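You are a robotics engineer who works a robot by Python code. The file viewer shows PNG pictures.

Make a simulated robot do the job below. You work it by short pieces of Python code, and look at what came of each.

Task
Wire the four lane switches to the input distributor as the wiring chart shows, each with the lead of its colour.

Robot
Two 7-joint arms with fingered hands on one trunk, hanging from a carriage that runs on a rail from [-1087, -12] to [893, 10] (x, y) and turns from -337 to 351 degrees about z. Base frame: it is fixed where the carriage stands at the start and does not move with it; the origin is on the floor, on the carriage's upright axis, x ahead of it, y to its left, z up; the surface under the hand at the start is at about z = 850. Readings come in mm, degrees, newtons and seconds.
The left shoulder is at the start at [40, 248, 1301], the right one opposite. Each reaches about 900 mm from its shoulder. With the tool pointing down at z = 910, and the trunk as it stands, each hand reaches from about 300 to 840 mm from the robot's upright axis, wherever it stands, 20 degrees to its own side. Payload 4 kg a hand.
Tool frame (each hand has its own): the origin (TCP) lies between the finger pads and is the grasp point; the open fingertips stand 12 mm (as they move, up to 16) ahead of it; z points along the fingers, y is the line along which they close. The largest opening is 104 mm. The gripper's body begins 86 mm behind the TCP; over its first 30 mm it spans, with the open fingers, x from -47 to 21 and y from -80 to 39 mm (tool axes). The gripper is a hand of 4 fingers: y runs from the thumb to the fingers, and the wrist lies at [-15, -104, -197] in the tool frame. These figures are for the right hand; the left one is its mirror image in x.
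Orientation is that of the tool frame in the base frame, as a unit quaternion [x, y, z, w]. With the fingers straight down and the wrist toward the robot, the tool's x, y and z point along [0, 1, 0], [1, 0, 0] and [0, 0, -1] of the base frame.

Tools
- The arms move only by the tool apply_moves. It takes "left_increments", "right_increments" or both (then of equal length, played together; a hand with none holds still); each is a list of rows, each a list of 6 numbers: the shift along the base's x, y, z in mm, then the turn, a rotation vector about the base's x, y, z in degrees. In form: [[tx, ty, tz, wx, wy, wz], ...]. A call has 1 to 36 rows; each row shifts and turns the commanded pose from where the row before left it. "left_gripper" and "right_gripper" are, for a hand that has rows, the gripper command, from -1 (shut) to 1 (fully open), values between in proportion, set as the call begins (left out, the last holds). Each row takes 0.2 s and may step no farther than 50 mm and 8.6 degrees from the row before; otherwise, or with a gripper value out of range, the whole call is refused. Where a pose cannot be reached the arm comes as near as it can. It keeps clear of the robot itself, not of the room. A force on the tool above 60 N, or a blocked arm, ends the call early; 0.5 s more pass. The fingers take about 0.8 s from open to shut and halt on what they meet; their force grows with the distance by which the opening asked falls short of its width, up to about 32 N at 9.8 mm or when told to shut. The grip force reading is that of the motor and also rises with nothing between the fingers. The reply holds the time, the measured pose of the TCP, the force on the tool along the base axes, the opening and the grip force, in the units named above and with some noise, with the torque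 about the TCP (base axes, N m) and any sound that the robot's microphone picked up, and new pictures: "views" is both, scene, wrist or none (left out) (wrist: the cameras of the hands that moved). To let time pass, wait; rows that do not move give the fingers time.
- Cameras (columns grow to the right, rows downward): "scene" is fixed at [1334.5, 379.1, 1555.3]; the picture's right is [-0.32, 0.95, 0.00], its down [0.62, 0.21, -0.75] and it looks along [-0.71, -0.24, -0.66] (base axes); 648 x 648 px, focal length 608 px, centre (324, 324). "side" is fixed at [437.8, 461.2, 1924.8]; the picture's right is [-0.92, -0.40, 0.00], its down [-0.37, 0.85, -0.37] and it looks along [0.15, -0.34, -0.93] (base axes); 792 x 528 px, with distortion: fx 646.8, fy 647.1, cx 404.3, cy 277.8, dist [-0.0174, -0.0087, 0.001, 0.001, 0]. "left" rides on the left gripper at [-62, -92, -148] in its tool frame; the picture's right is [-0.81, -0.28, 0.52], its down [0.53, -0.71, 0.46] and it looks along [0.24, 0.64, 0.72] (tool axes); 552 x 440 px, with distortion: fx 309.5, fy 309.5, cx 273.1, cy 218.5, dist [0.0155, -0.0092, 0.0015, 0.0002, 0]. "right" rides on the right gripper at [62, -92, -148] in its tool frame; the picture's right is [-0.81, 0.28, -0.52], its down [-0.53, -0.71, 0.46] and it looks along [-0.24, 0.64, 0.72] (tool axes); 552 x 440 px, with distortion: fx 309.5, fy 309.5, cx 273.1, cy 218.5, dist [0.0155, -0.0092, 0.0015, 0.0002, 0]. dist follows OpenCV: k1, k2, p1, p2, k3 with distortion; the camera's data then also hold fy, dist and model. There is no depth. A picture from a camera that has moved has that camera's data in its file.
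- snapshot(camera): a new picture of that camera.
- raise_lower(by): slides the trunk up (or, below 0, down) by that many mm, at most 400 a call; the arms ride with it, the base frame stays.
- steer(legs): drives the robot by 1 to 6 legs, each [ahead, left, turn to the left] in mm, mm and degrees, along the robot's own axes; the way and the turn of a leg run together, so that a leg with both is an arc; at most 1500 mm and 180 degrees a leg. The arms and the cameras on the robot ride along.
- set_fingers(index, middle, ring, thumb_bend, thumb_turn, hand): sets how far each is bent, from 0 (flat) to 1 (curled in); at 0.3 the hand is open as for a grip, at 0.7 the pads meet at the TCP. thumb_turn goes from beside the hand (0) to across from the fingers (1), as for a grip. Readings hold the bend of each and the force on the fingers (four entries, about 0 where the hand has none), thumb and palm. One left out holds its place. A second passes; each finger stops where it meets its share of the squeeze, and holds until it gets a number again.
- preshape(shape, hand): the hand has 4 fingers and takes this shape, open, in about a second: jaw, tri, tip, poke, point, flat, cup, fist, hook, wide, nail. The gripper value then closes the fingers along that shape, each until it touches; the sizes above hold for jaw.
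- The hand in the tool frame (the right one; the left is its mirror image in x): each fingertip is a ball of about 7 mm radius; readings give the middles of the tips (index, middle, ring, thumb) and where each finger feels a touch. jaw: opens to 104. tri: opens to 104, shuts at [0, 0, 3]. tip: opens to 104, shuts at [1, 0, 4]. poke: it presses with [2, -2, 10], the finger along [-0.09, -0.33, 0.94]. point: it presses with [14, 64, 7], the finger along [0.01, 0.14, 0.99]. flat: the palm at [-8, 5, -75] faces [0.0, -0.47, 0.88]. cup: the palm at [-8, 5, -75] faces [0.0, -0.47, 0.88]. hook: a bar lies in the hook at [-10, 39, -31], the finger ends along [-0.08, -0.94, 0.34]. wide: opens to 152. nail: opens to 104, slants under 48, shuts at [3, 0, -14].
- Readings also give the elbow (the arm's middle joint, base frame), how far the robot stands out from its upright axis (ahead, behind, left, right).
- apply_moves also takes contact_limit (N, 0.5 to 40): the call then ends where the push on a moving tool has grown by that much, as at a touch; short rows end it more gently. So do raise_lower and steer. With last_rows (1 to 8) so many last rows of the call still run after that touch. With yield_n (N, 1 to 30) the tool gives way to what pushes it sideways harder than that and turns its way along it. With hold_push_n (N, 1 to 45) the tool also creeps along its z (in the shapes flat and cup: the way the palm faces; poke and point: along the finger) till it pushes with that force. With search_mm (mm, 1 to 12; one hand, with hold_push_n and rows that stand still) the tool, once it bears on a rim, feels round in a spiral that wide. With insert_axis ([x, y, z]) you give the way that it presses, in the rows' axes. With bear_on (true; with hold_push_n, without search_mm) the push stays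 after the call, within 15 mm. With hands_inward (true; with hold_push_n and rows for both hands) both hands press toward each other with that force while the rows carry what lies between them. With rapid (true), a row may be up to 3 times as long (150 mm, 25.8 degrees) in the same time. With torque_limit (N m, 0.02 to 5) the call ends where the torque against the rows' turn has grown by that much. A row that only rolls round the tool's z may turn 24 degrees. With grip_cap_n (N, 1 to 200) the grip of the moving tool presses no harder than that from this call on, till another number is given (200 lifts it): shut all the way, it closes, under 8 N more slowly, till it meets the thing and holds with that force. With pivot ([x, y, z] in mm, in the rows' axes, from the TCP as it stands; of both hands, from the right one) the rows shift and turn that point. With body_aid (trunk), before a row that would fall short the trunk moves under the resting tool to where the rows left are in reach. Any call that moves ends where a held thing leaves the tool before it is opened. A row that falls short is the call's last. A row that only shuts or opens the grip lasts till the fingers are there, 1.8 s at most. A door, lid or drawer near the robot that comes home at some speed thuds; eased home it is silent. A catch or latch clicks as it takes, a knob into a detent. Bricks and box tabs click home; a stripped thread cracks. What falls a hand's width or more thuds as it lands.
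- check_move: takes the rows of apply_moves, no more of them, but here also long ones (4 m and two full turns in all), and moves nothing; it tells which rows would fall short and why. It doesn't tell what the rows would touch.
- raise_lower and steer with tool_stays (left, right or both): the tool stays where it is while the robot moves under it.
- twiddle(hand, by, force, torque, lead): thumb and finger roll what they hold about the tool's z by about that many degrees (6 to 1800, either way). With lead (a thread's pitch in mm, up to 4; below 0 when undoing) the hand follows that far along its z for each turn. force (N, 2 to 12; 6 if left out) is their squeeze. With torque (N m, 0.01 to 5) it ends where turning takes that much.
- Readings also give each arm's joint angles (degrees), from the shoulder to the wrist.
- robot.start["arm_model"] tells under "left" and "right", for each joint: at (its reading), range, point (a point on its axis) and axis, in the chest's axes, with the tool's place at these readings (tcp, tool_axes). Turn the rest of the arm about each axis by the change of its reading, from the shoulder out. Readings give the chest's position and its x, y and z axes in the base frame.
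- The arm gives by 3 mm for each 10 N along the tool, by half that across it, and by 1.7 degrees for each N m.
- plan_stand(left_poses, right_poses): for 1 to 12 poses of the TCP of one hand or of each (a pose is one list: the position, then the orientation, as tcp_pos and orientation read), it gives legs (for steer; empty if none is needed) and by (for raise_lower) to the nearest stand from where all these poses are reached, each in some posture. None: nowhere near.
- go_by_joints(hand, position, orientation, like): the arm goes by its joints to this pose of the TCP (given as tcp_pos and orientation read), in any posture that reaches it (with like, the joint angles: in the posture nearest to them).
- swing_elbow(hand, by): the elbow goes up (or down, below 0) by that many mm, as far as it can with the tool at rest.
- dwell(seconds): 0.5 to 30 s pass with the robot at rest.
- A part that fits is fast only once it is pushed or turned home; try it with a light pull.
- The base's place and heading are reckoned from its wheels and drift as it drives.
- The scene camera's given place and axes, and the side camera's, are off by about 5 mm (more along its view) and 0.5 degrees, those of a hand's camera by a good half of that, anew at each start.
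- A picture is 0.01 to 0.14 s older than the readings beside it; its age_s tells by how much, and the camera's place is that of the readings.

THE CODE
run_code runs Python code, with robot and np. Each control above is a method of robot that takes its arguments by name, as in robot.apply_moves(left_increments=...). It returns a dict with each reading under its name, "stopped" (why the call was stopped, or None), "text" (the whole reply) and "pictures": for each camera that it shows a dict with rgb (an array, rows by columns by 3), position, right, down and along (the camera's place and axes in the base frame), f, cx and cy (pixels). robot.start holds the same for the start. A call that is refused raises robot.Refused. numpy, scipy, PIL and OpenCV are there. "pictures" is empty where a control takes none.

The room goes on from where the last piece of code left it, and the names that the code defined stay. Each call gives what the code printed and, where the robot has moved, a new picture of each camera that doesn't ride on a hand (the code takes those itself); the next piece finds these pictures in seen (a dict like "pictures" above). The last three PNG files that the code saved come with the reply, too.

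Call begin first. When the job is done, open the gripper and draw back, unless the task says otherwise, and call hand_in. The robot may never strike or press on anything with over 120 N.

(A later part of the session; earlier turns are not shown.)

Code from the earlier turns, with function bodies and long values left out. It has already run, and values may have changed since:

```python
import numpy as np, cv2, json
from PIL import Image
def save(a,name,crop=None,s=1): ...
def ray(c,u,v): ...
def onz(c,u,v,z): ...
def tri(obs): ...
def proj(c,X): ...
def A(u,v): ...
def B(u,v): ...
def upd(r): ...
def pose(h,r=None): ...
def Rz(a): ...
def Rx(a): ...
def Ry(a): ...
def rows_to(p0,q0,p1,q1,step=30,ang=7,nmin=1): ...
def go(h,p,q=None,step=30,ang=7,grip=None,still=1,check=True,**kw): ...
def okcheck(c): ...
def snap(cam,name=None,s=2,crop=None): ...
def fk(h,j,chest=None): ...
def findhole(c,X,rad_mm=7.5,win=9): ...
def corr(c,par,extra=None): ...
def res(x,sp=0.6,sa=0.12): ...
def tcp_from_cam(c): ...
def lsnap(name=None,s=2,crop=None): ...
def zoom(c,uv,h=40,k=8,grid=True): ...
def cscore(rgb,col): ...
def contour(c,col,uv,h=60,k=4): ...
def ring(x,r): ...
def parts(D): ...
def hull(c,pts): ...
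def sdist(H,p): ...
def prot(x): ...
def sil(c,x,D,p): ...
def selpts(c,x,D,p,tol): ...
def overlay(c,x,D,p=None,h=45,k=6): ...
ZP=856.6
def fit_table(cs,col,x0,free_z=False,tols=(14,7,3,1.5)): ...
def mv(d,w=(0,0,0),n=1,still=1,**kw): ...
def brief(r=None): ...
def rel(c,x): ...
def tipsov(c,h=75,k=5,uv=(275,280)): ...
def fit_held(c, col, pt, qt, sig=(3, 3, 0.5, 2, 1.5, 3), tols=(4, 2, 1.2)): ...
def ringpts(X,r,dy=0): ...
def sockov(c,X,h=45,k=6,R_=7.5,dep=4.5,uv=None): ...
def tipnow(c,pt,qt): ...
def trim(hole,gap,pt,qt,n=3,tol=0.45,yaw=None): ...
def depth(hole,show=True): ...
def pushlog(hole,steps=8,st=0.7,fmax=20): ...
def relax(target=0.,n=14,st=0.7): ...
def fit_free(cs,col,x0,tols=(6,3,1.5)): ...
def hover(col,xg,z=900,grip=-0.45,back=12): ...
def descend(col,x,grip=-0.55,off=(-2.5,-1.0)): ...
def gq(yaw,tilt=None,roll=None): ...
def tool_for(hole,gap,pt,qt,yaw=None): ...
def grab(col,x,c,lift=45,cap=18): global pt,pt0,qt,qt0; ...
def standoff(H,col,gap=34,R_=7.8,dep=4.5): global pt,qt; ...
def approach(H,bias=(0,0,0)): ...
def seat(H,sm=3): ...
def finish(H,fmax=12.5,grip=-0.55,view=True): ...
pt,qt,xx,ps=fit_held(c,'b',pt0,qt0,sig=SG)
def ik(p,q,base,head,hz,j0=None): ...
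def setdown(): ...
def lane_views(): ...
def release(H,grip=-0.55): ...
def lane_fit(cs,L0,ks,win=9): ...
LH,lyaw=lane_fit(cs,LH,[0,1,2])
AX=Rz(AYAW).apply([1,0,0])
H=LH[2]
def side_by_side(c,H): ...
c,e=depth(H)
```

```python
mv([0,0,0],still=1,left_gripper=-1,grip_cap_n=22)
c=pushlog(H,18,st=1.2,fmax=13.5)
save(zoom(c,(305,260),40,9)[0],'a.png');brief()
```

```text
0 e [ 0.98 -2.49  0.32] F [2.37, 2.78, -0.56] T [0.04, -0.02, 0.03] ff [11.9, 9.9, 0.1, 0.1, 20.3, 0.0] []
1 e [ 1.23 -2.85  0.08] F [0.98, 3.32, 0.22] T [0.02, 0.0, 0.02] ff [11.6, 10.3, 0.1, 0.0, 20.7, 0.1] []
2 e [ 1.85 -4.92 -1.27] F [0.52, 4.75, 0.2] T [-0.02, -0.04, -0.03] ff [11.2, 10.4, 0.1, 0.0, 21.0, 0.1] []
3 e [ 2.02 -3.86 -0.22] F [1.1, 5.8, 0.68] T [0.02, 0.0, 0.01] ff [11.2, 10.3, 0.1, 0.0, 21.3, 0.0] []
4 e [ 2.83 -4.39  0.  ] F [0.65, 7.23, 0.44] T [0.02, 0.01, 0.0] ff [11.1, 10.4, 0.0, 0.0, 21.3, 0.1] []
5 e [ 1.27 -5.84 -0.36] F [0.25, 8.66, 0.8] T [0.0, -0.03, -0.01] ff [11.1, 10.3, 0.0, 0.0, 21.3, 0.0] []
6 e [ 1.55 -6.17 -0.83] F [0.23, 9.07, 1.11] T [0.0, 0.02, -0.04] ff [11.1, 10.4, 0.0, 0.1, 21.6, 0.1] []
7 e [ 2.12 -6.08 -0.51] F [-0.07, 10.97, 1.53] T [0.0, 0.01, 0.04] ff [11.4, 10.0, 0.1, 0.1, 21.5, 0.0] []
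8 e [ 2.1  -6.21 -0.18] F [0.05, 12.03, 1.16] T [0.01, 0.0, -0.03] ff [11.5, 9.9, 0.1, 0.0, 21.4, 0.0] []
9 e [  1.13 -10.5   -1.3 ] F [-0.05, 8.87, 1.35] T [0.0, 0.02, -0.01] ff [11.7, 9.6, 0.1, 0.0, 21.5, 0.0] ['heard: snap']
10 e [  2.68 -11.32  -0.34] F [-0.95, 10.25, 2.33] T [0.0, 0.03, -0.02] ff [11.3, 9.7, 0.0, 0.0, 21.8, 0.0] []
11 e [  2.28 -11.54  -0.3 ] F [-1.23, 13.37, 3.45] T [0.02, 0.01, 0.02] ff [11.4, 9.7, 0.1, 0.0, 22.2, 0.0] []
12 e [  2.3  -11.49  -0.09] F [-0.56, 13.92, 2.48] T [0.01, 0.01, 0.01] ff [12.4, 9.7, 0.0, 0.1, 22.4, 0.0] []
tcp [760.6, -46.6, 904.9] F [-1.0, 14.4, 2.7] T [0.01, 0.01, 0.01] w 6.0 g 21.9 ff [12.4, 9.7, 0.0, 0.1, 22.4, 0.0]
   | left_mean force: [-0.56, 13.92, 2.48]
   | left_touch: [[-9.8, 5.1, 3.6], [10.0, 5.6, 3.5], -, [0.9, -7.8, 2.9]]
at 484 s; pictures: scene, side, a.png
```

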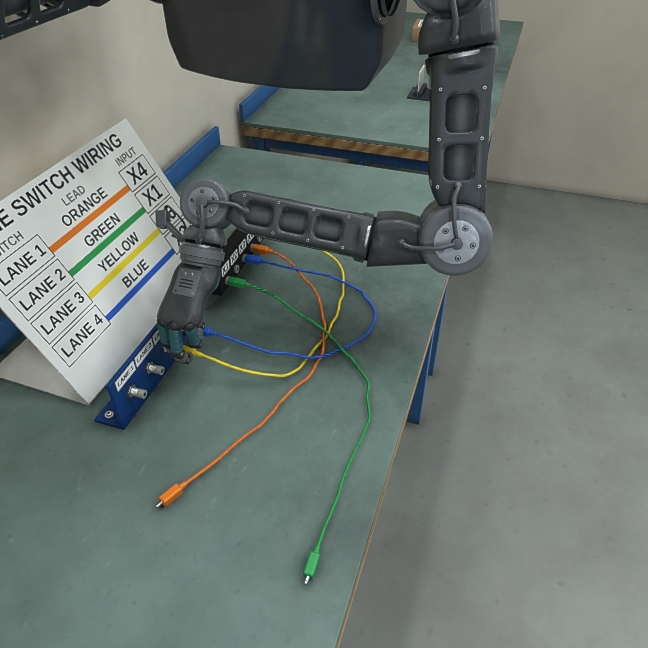

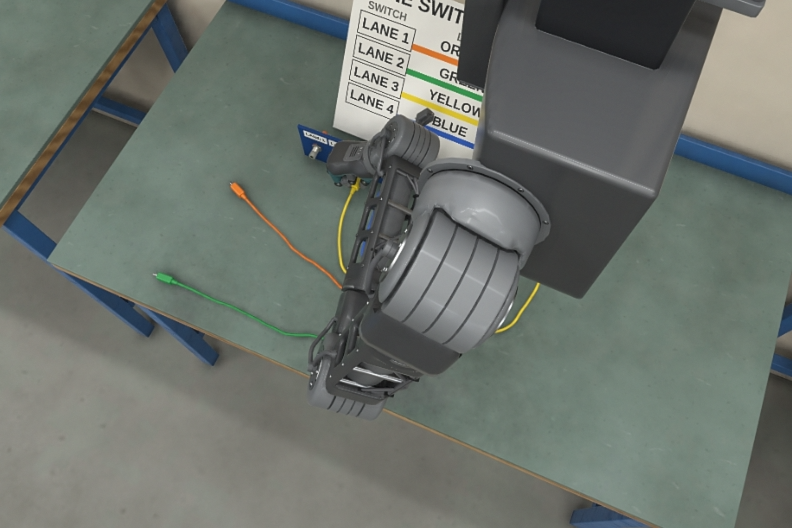

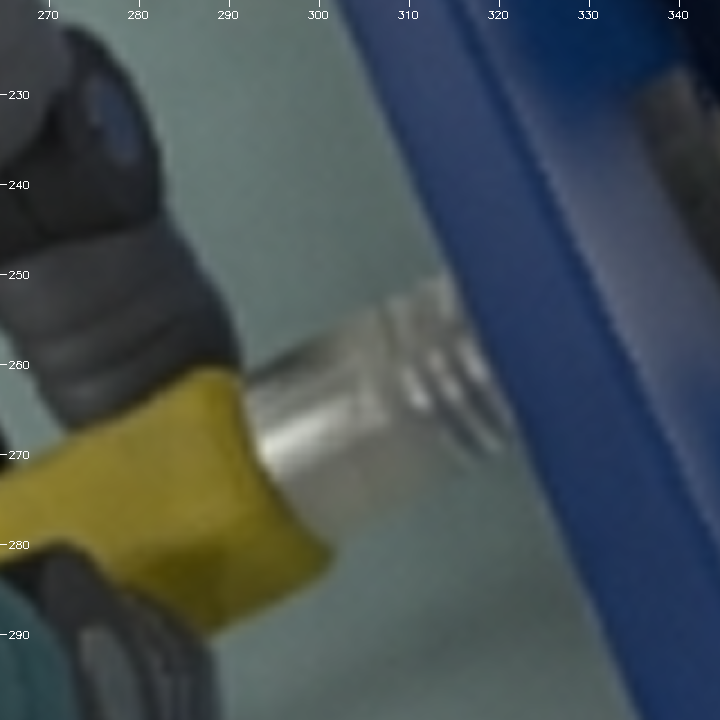

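```python
ca=release(H)
go('left',[900,70,950],gq(-75),still=2)
c=lsnap('c.png')
```

```text
back 2.0 [760.8, -45.7, 905.8] [2.02, 11.91, 2.05] []
  back 2.0 [760.3, -45.5, 905.9] [1.37, 7.79, 1.06] []
  back 2.0 [759.2, -44.9, 905.7] [2.47, 3.85, -0.02] []
  back 1.5 [758.0, -44.3, 905.1] [0.63, 3.0, 0.0] []
  back 1.3 [759.3, -44.2, 905.6] [0.4, 1.51, 0.27] []
  back 1.0 [759.4, -44.3, 905.5] [-0.02, 0.53, -0.48] []
  back 0.7 [759.2, -43.9, 905.5] [0.42, -1.48, -0.52] []
  back 0.5 [759.4, -43.9, 905.5] [-0.23, -2.0, -0.61] []
  tip-hole [ 1.19 -8.15  1.47]
tcp [758.9, -44.1, 906.4] F [-0.8, -1.0, 0.8] T [0.01, 0.02, 0.03] w 24.0 g 0.0 ff [0.1, 0.1, 0.0, 0.0, 0.1, 0.0]
   | left_mean force: [-0.06, -0.24, -0.43]
tcp [759.7, -40.6, 940.9] F [-0.2, 0.6, 0.9] T [0.01, 0.02, 0.02] w 24.0 g 0.0 ff [0.1, 0.1, 0.0, 0.0, 0.1, 0.0]
left at [769.8  -3.2 935.9] err [ 2.79 -0.41  0.9 ] ang 0.3 F [0.3, -0.3, -0.2] j [ 16  25 -76 120 -17 -90  77]
left at [897.1  70.9 948.4] err [-2.9  0.9 -1.6] ang 0.2 F [1.0, -0.1, -0.3] j [ 23  26 -60 112  -4 -90  77]
at 498 s; pictures: scene, side, b.png, a.png, c.png
```

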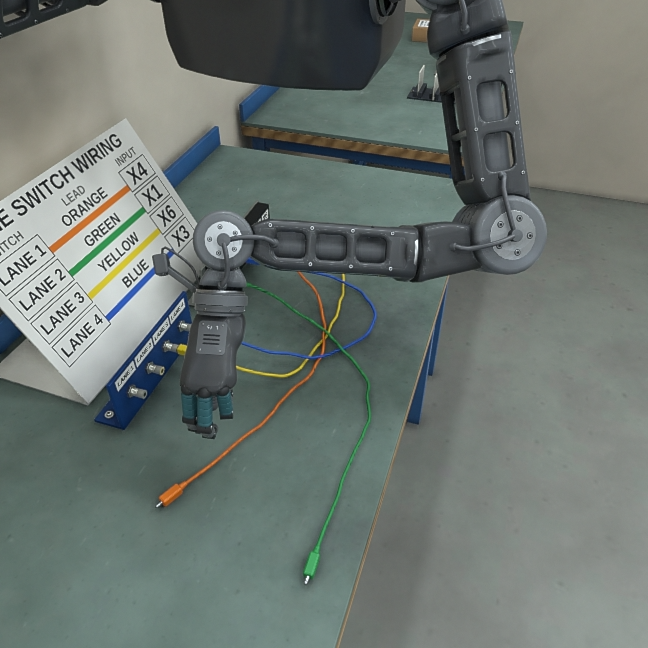

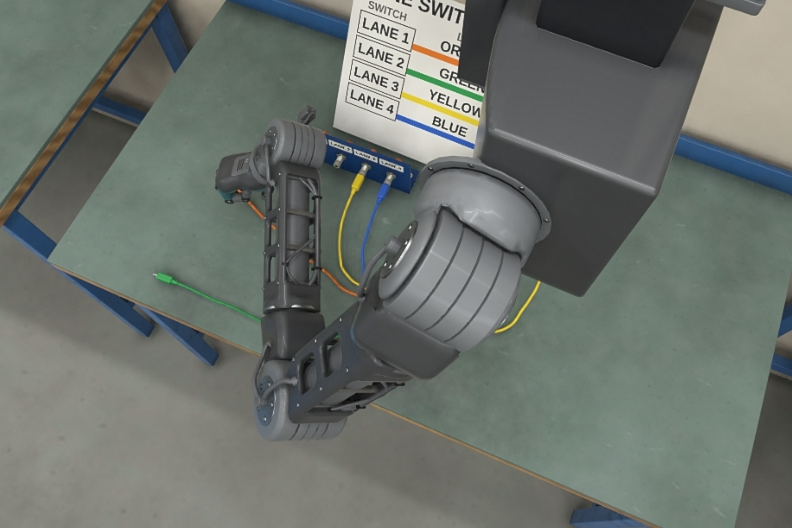

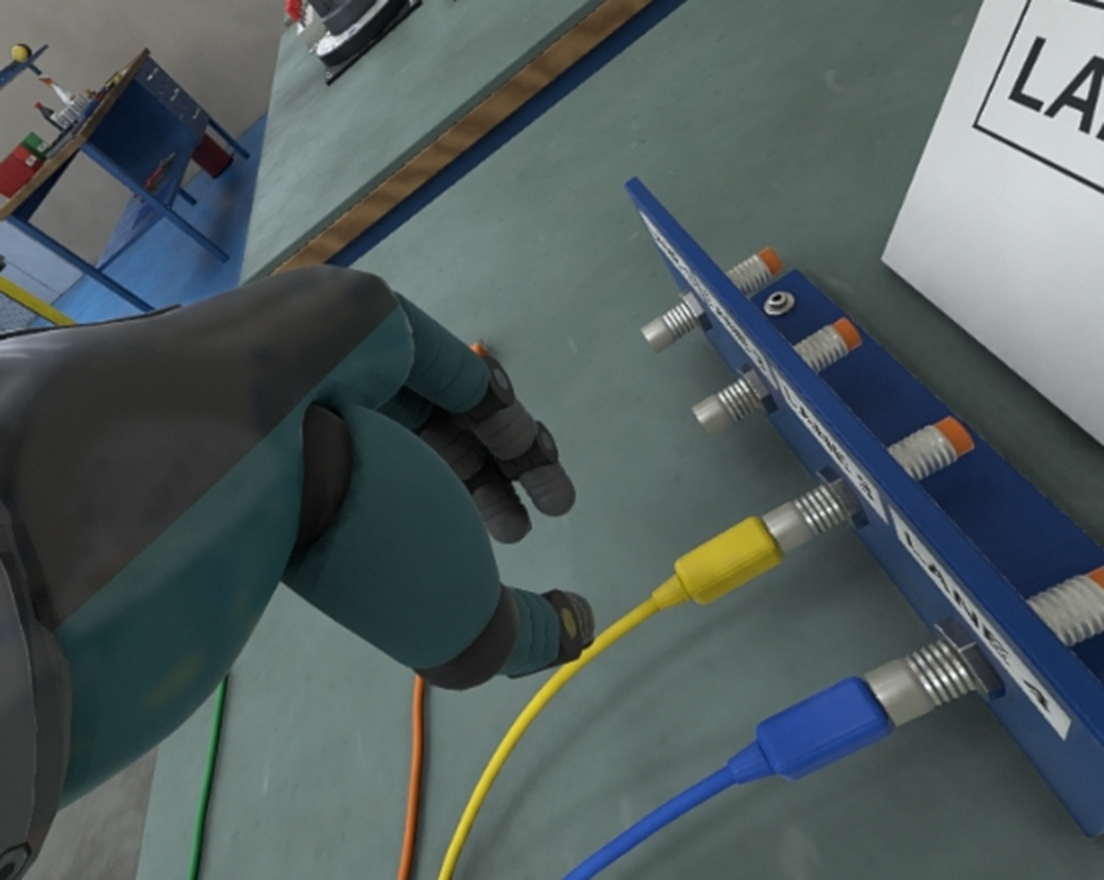

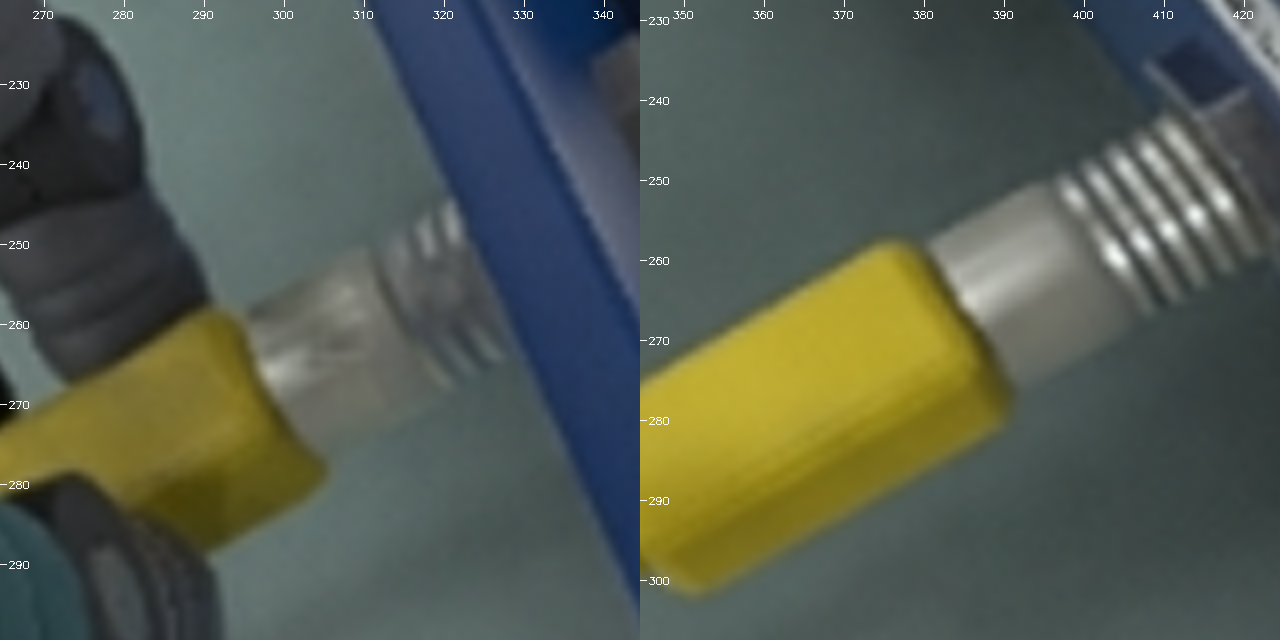

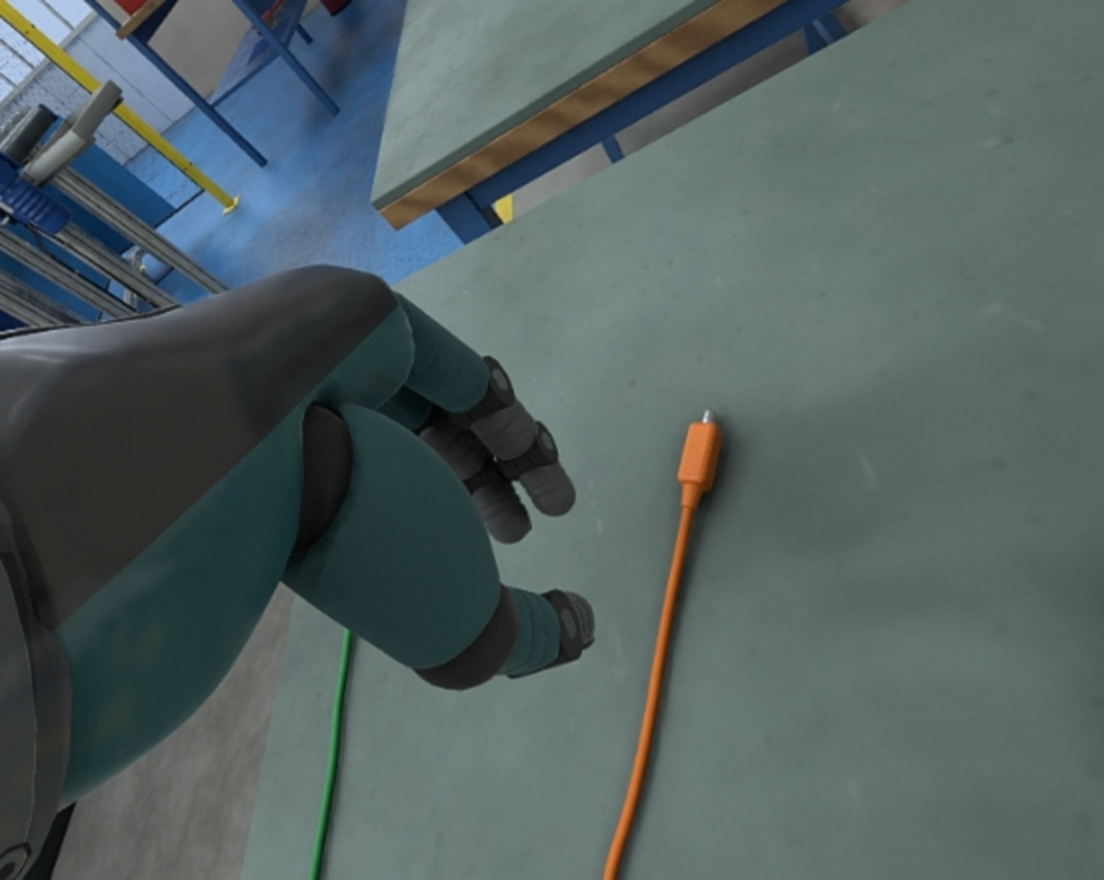

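```python
a=onz(c,345,253,ZP);b=onz(c,354.5,206,ZP);yaw=np.degrees(np.arctan2(*(b-a)[[1,0]]));p=onz(c,350,229,ZP)
xo,ps=fit_table([c],'o',[*p,yaw,0,0],tols=(8,4,2,1))
xo=hover('o',xo,z=900)
x,c=descend('o',xo,grip=-0.5,off=(-2.5,-1.0))
c=grab('o',x,c,lift=45)
```

```text
plug [970.84  38.83 856.6  -23.04   0.     0.  ] rms 0.19 [120]
left at [959.8  43.9 900.3] err [0.   0.37 0.3 ] ang 0.2 F [-0.2, 0.2, -0.3] j [  30   -2  -52   71  -13 -107  112]
plug [969.66  38.51 856.6  -23.6   -0.     0.  ] rms 0.35 [149]
left at [967.6  38.4 880.3] err [ 0.23 -1.11  0.3 ] ang 0.3 F [-0.3, 0.2, -0.4] j [  33   -2  -57   65   -8 -103  116]
plug [969.03  39.48 856.6  -22.95   0.    -0.  ] rms 0.26 [113]
corr [  1.55   2.38 -13.9 ]
plug [969.57  39.34 856.6  -23.31   0.     0.  ] rms 0.26 [112]
plug in tool [-2.62 -0.6   9.78]
STOPPED: stopped in row 8 (left hand): the force on the tool changed by as much as was asked; the commanded pose now lies on the row's line, as far along as the tool got
tcp [969.1, 41.2, 861.6] F [-0.1, -0.1, 0.6] T [0.0, -0.01, -0.02] w 27.0 g 0.0 ff [0.0, 0.1, 0.1, 0.1, 0.5, 0.0]
   | left_touch: [-, -, -, [-4.3, -24.4, 12.2]]
   | stopped in row 8 (left hand): the force on the tool changed by as much as was asked; the commanded pose now lies on the row's line, as far along as the tool got
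plug [969.95  38.59 856.6  -26.98  -0.     0.  ] rms 0.33 [87]
plug in tool [-3.3  -1.23  5.09] [967.3   41.04 861.63]
tcp [967.6, 40.7, 862.3] F [0.2, 0.3, 0.7] T [0.03, 0.01, 0.01] w 7.5 g 17.5 ff [7.8, 8.8, 0.0, 0.0, 16.6, 0.0]
   | left_mean force: [-0.07, 0.21, 0.01]
   | left_touch: [[-9.0, 4.4, 4.4], [7.5, 5.1, 2.7], -, [0.4, -8.3, 3.2]]
tcp [967.5, 40.3, 907.6] F [0.3, 0.3, -0.6] T [0.0, -0.01, 0.0] w 7.5 g 18.3 ff [7.9, 8.8, 0.1, 0.1, 16.8, 0.0]
   | left_mean force: [-0.01, 0.18, 0.22]
   | left_touch: [[-8.8, 5.1, 3.9], [7.1, 4.9, 3.1], -, [-0.3, -7.9, 2.8]]
[[-9.5, 9.8, 4.6], [7.5, 9.7, 3.7], [24.5, -3.8, -65.9], [0.2, -12.8, 3.1]]
held: in tool [-3.9  -0.94  5.55] d [-0.6   0.66  0.01  3.1  -0.    0.02] rms 0.41 99
at 510 s; pictures: scene, side, b.png, a.png
```

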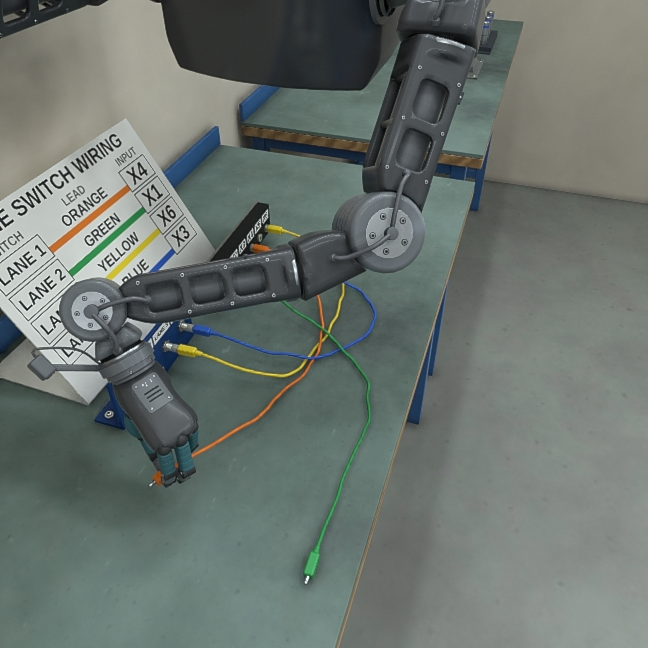

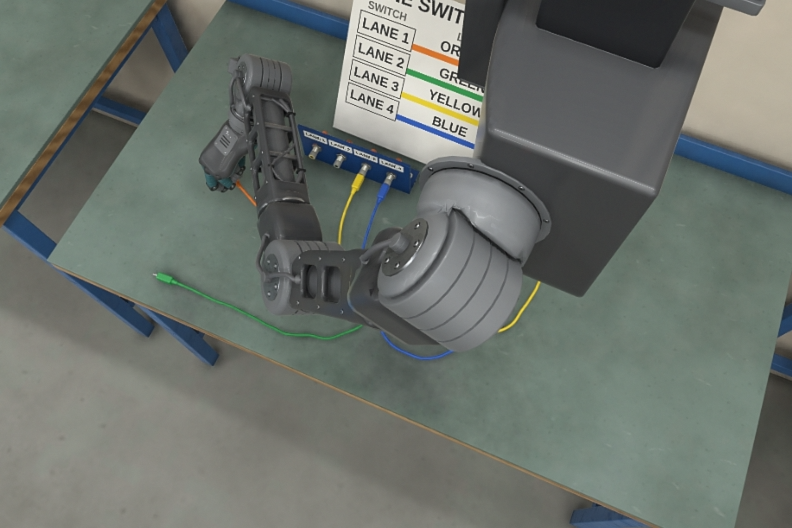

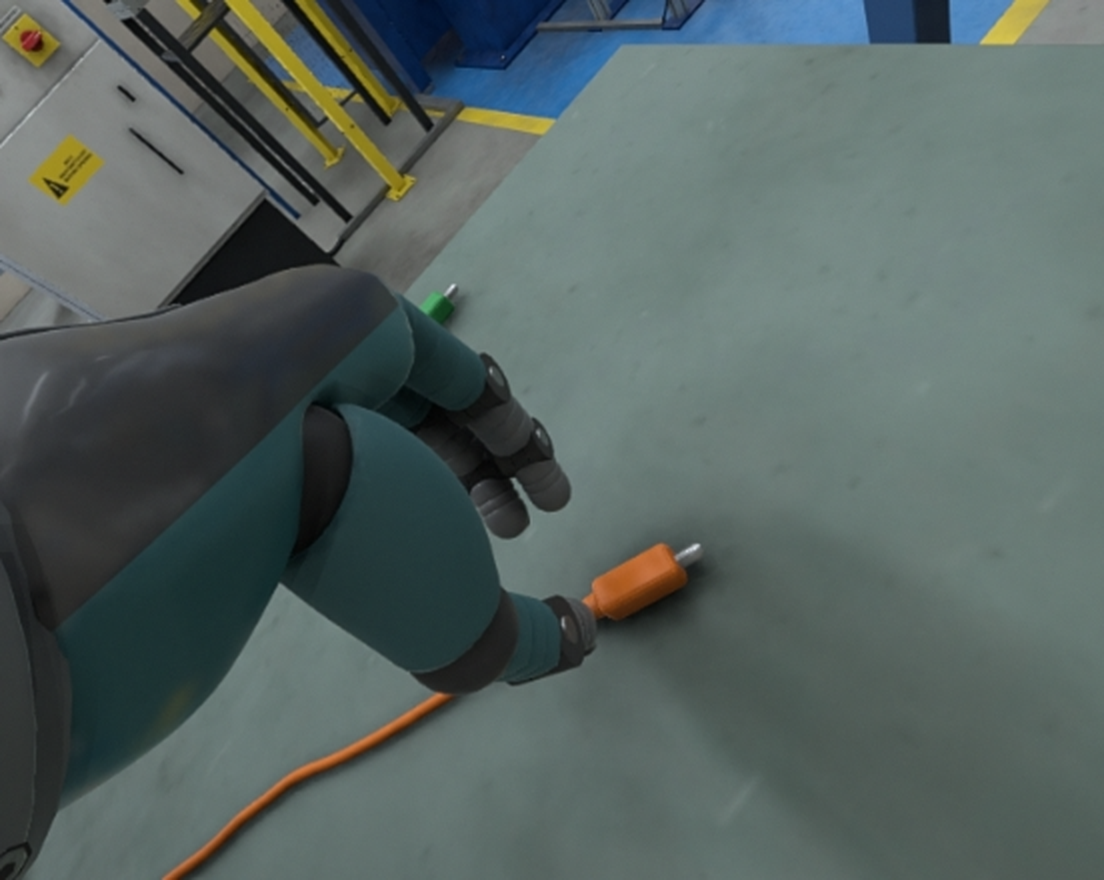

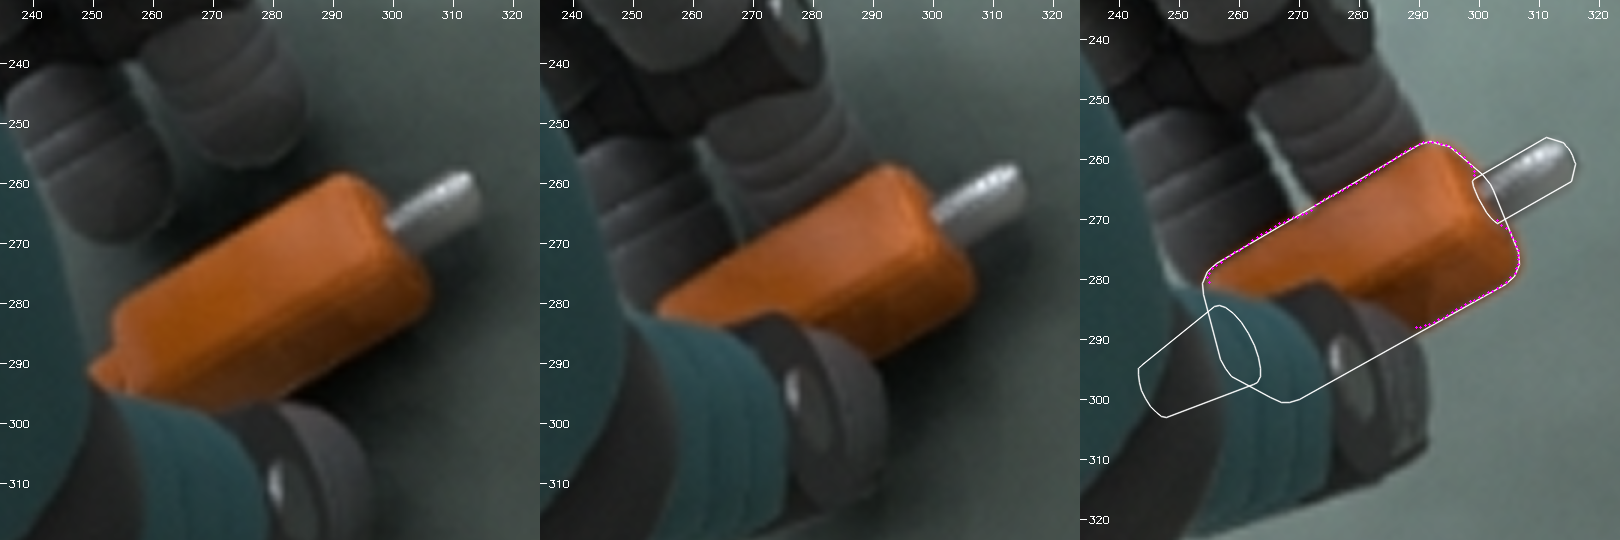

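```python
qt0=qt;pt0=pt.copy();pt0[2]=5.9
go('left',[915,20,912],gq(-62),step=8,ang=4)
go('left',[865,5,910],gq(-86),step=8,ang=4)
H=LH[0];c=standoff(H,'o',gap=20,R_=6,dep=10)
o=np.array(Image.open('a.png'))
c,e=depth(H);mv([-e[0]*.7,-(e[1]-6.5),-e[2]*.7],n=5,still=3)
c,e=depth(H);brief();save(side_by_side(c,H),'c.png')
```

```text
left at [914.7  20.3 912.1] err [-0.3  0.3  0.1] ang 0.4 F [-0.5, 0.2, -1.2] j [ 32  15 -70  94  -3 -95  95]
left at [867.1   6.2 909.9] err [ 2.1  1.2 -0.1] ang 0.1 F [0.7, -0.1, -0.5] j [ 32  24 -77 106  -1 -84  83]
left at [857.6 -12.5 906.2] err [-0.03 -0.36  0.83] ang 0.1 F [-1.2, -0.5, -0.7] j [ 32  22 -79 105  -1 -82  82]
tcp [857.6, -12.5, 906.2] F [-1.2, -0.5, -0.7] T [0.0, -0.04, 0.01] w 6.6 g 17.5 ff [8.4, 9.0, 0.0, 0.0, 17.2, 0.0]
   | left_mean force: [0.28, 0.02, 0.05]
   | left_touch: [[-9.6, 4.8, 4.0], [7.8, 5.5, 4.3], -, [-2.2, -8.0, 2.2]]
held: in tool [-3.86 -1.    5.91] d [ 0.04 -0.06  0.01  2.43 -0.    0.02] rms 0.44 91
tip-hole [ 0.93 18.82  0.95] axis [ 0.05 -1.   -0.  ] [[-9.5, 9.8, 4.6], [8.3, 8.8, 4.2], [24.5, -3.8, -65.9], [-1.0, -12.5, 3.8]]
  tip-hole [ 0.93 18.82  0.95]
  tip-hole [-1.36  7.25 -0.22]
tcp [857.1, -24.5, 903.1] F [-0.2, 0.2, -0.9] T [-0.04, 0.0, 0.01] w 6.2 g 17.6 ff [8.5, 9.3, 0.1, 0.1, 17.8, 0.1]
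   | left_mean force: [0.2, 0.36, -0.2]
   | left_touch: [[-9.0, 5.2, 3.7], [7.8, 4.8, 3.4], -, [-0.2, -9.0, 3.2]]
at 517 s; pictures: scene, side, b.png, a.png, c.png
```

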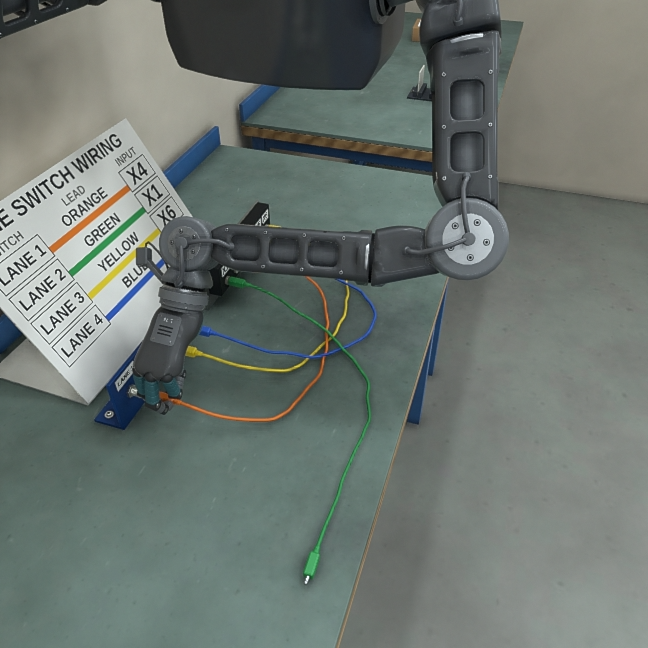

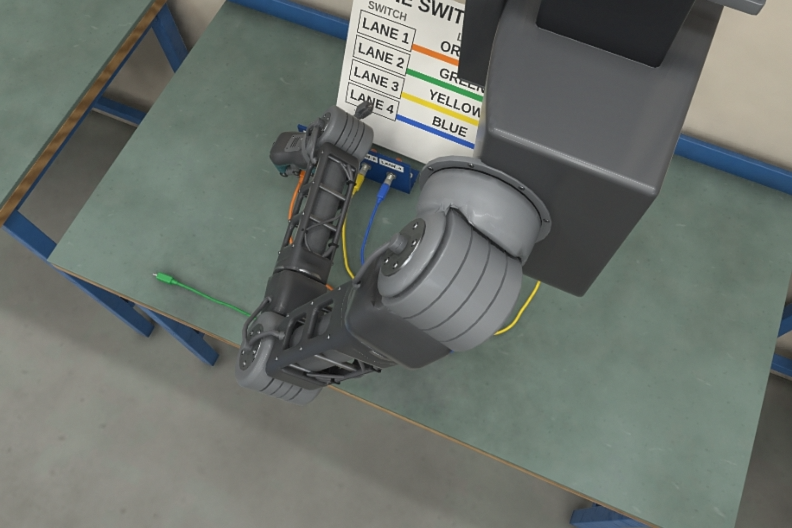

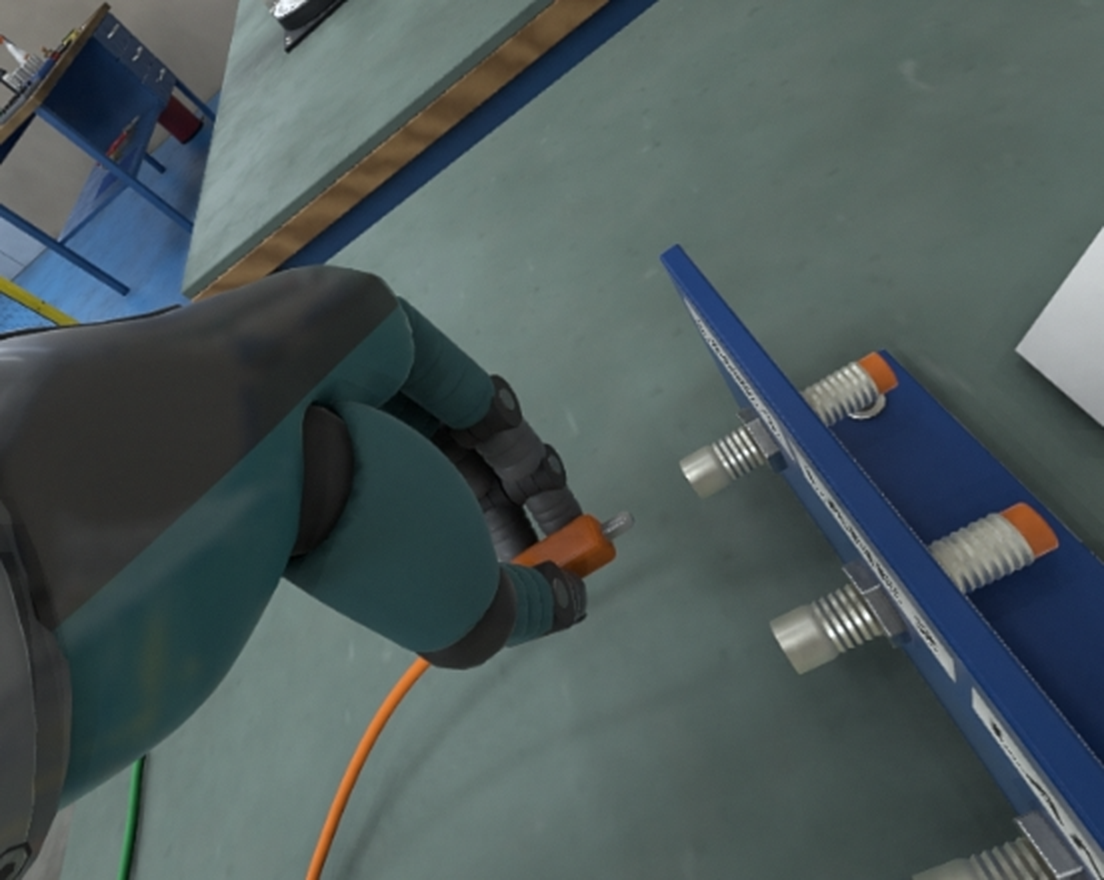

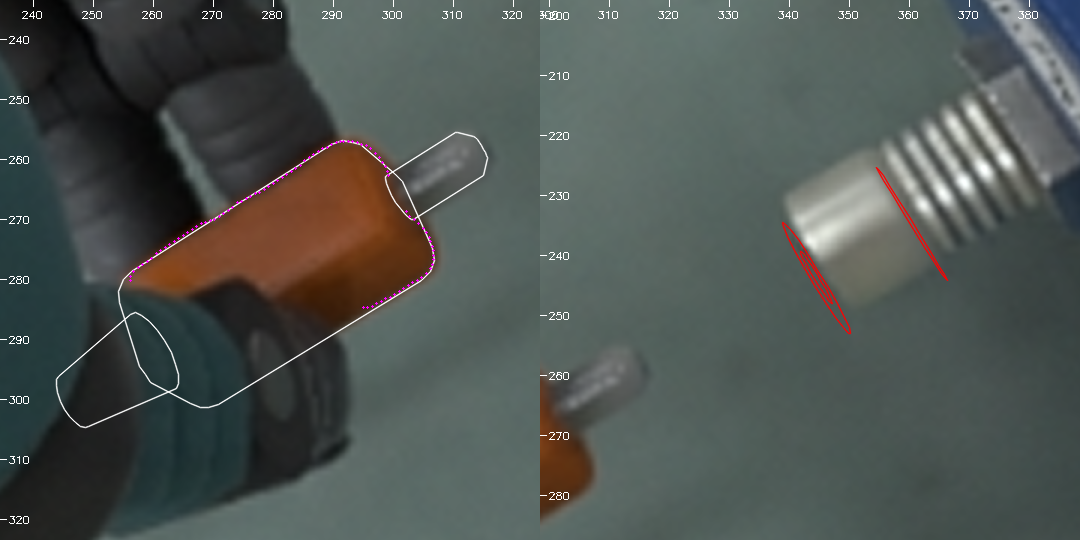

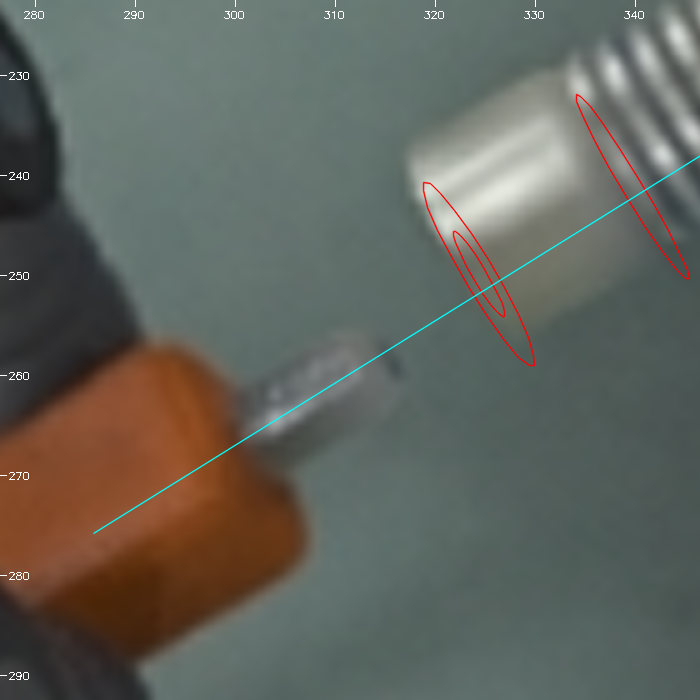

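```python
mv([3.9,0,0.6],w=(0,0,-2.0),n=2,still=3)
c,e=depth(H);brief();save(side_by_side(c,H),'a.png')
```

```text
tip-hole [ 1.07  5.92 -0.9 ]
tcp [859.8, -26.1, 904.5] F [-0.3, -0.5, -1.5] T [0.0, -0.03, 0.03] w 6.2 g 17.7 ff [8.6, 9.3, 0.0, 0.1, 17.7, 0.0]
   | left_mean force: [-0.12, 0.08, -0.27]
   | left_touch: [[-9.5, 4.8, 4.5], [8.3, 5.1, 3.5], -, [0.7, -7.5, 3.2]]
at 518 s; pictures: scene, side, a.png
```

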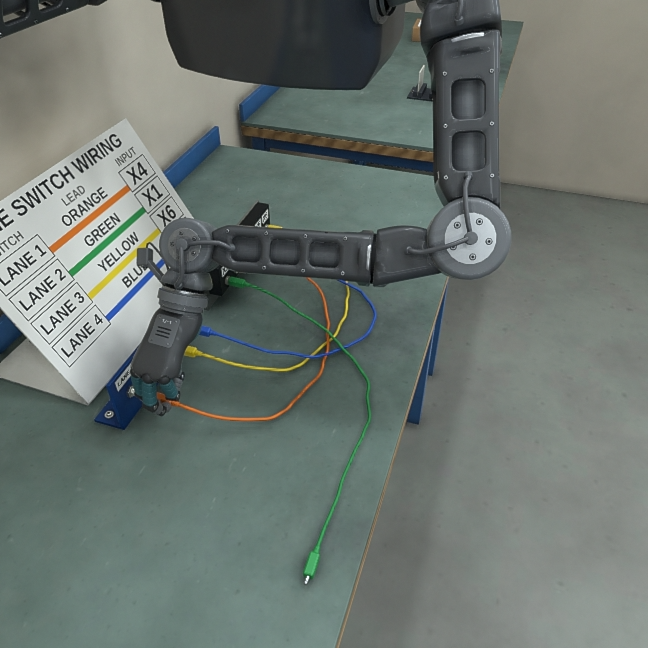

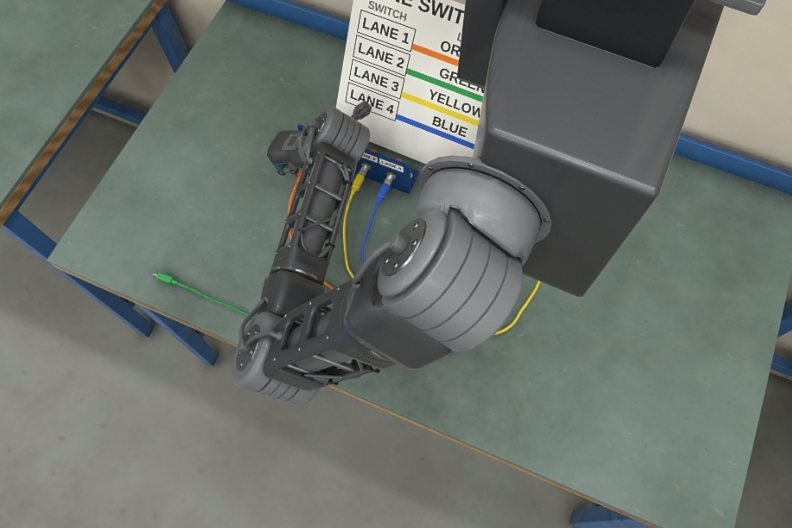

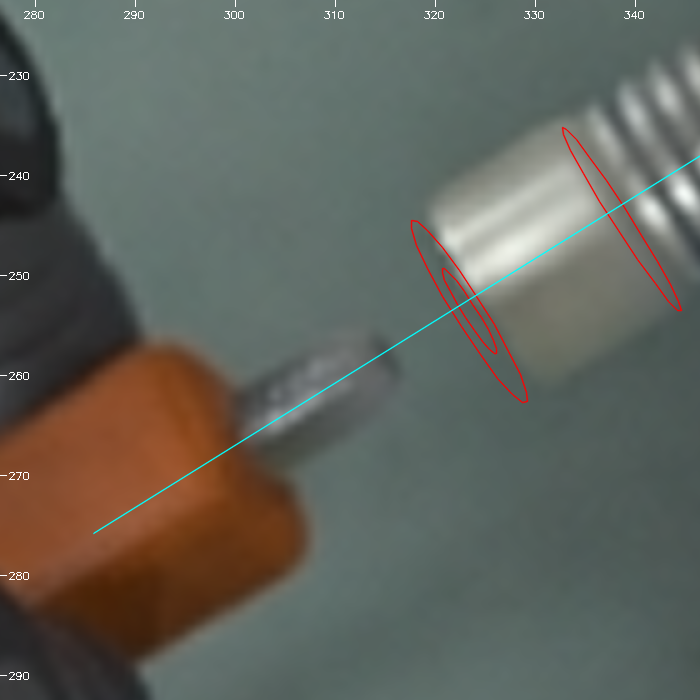

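```python
mv([-0.2,0,0.5],still=1)
r=mv(AX*13,n=15,still=0,contact_limit=3.0);brief();c,e=depth(H)
save(side_by_side(c,H),'a.png')
```

```text
STOPPED: stopped in row 13 (left hand): the force on the tool changed by as much as was asked; the commanded pose now lies on the row's line, as far along as the tool got
tcp [859.2, -35.0, 905.4] F [0.1, 1.2, -0.1] T [0.01, -0.03, 0.04] w 5.8 g 18.1 ff [8.0, 9.9, 0.0, 0.1, 17.4, 0.0]
   | left_touch: [[-8.4, 5.7, 3.8], [7.7, 4.9, 3.5], -, [-0.2, -7.6, 3.3]]
   | stopped in row 13 (left hand): the force on the tool changed by as much as was asked; the commanded pose now lies on the row's line, as far along as the tool got
  tip-hole [ 1.04 -2.26 -0.66]
at 522 s; pictures: scene, side, a.png
```

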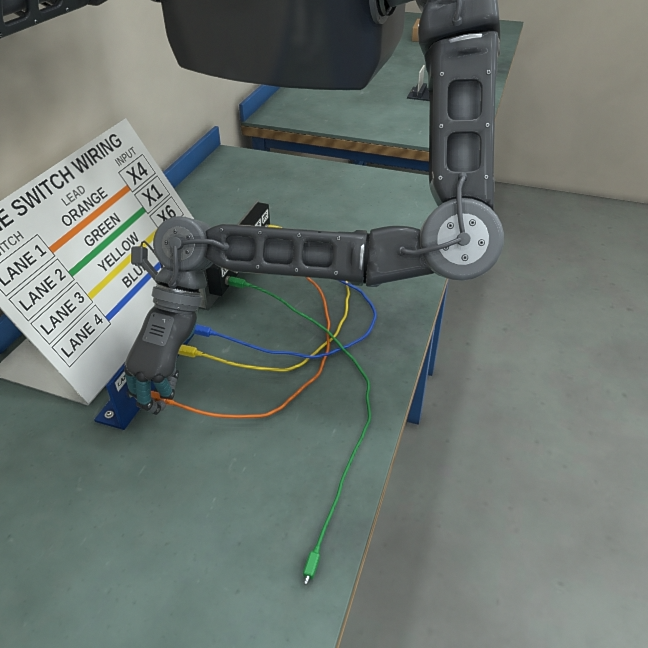

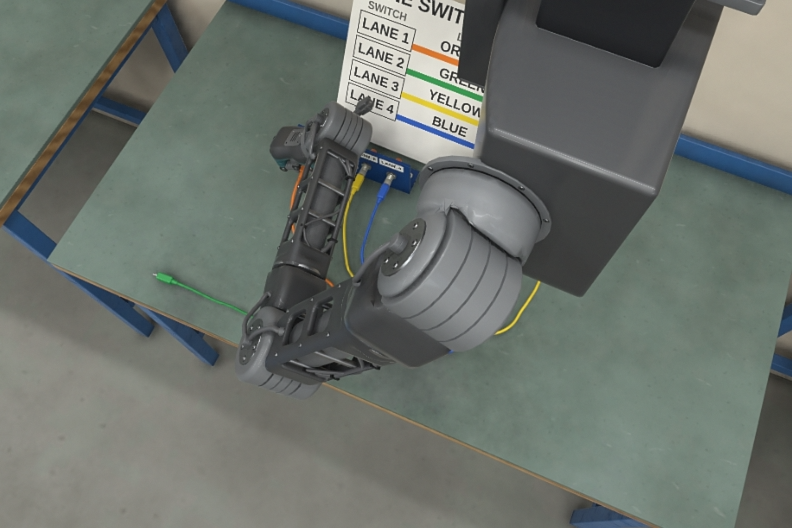

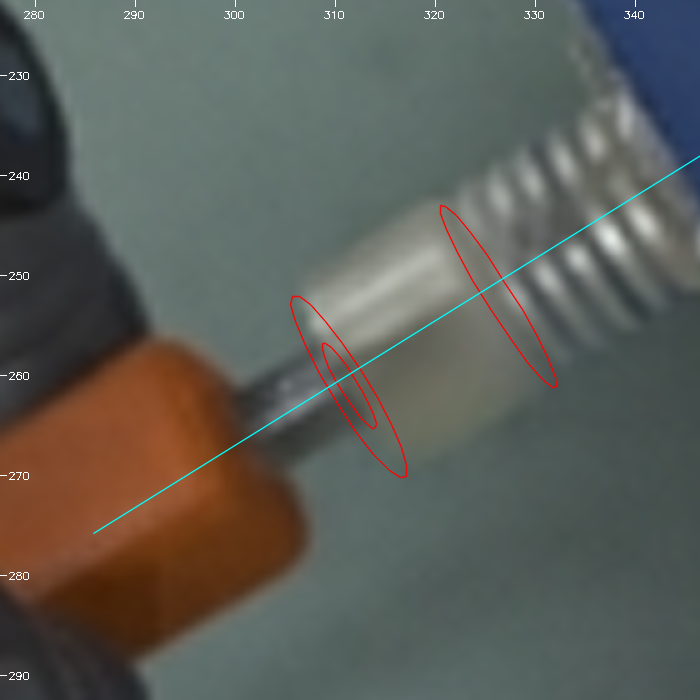

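```python
mv([0,0,0],still=1,left_gripper=-1,grip_cap_n=22)
c=pushlog(H,18,st=1.2,fmax=13.5)
save(zoom(c,(305,260),40,9)[0],'a.png');brief()
```

```text
0 e [ 2.03 -0.99 -0.11] F [1.01, 3.51, -0.21] T [-0.02, 0.04, -0.01] ff [9.5, 13.7, 0.0, 0.0, 22.6, 0.1] []
1 e [ 2.16 -1.85  0.32] F [-0.14, 3.38, 0.08] T [-0.01, 0.05, -0.01] ff [8.4, 13.8, 0.0, 0.0, 22.6, 0.1] []
2 e [ 0.83 -2.38 -0.91] F [-0.42, 4.39, 0.18] T [0.05, 0.02, -0.07] ff [8.5, 13.1, 0.0, 0.0, 22.4, 0.0] []
3 e [-0.08 -3.6   0.19] F [-1.44, 4.59, 1.18] T [0.0, 0.0, -0.05] ff [9.1, 11.6, 0.1, 0.0, 21.9, 0.1] []
4 e [ 0.49 -3.43 -0.16] F [-0.53, 5.59, 0.77] T [-0.02, 0.0, -0.02] ff [8.6, 13.7, 0.0, 0.0, 22.5, 0.0] []
5 e [ 1.58 -3.   -0.5 ] F [-0.36, 6.6, 1.09] T [-0.04, 0.02, -0.01] ff [8.8, 13.6, 0.0, 0.0, 22.4, 0.1] []
6 e [ 2.21 -3.63 -1.32] F [0.34, 7.21, 0.74] T [0.01, 0.0, -0.03] ff [8.5, 13.8, 0.0, 0.1, 22.6, 0.0] []
7 e [ 2.13 -6.39 -1.67] F [1.29, 8.24, 0.95] T [0.02, -0.04, -0.03] ff [8.5, 14.5, 0.0, 0.0, 22.7, 0.0] []
8 e [ 2.57 -8.06  0.08] F [0.63, 8.78, 1.11] T [0.01, 0.0, 0.01] ff [9.8, 11.6, 0.0, 0.1, 21.5, 0.1] []
9 e [ 1.88 -7.9  -1.36] F [0.39, 9.76, 0.92] T [0.02, 0.0, -0.04] ff [9.9, 11.3, 0.0, 0.0, 21.4, 0.0] []
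10 e [  2.67 -10.3   -0.59] F [0.27, 10.75, 1.1] T [0.03, 0.02, -0.02] ff [9.1, 12.7, 0.0, 0.1, 22.2, 0.0] []
11 e [  2.63 -10.65  -1.86] F [-0.32, 9.21, 0.78] T [0.03, 0.0, -0.03] ff [10.1, 9.8, 0.1, 0.1, 20.8, 0.1] ['heard: snap']
12 e [  1.47 -11.37  -1.16] F [-1.69, 9.77, 1.84] T [0.06, 0.0, -0.02] ff [9.4, 9.5, 0.0, 0.1, 20.3, 0.0] []
13 e [  1.72 -11.32  -1.12] F [-1.86, 10.81, 1.68] T [0.04, -0.02, -0.03] ff [9.1, 10.8, 0.0, 0.0, 21.6, 0.0] []
14 e [  1.75 -11.53  -1.03] F [-1.71, 12.54, 1.67] T [0.04, 0.01, -0.02] ff [9.3, 11.0, 0.1, 0.0, 21.5, 0.1] []
15 e [  1.23 -11.45  -1.49] F [-2.24, 13.61, 2.56] T [0.06, 0.04, -0.04] ff [9.2, 10.9, 0.0, 0.0, 22.5, 0.0] []
tcp [860.1, -42.8, 904.1] F [-2.5, 13.8, 1.9] T [0.06, 0.04, -0.04] w 5.9 g 22.1 ff [9.2, 10.9, 0.0, 0.0, 22.5, 0.0]
   | left_mean force: [-2.24, 13.61, 2.56]
   | left_touch: [[-8.2, 4.8, 3.8], [9.3, 3.8, 3.5], -, [0.6, -7.7, 3.4]]
at 535 s; pictures: scene, side, a.png
```

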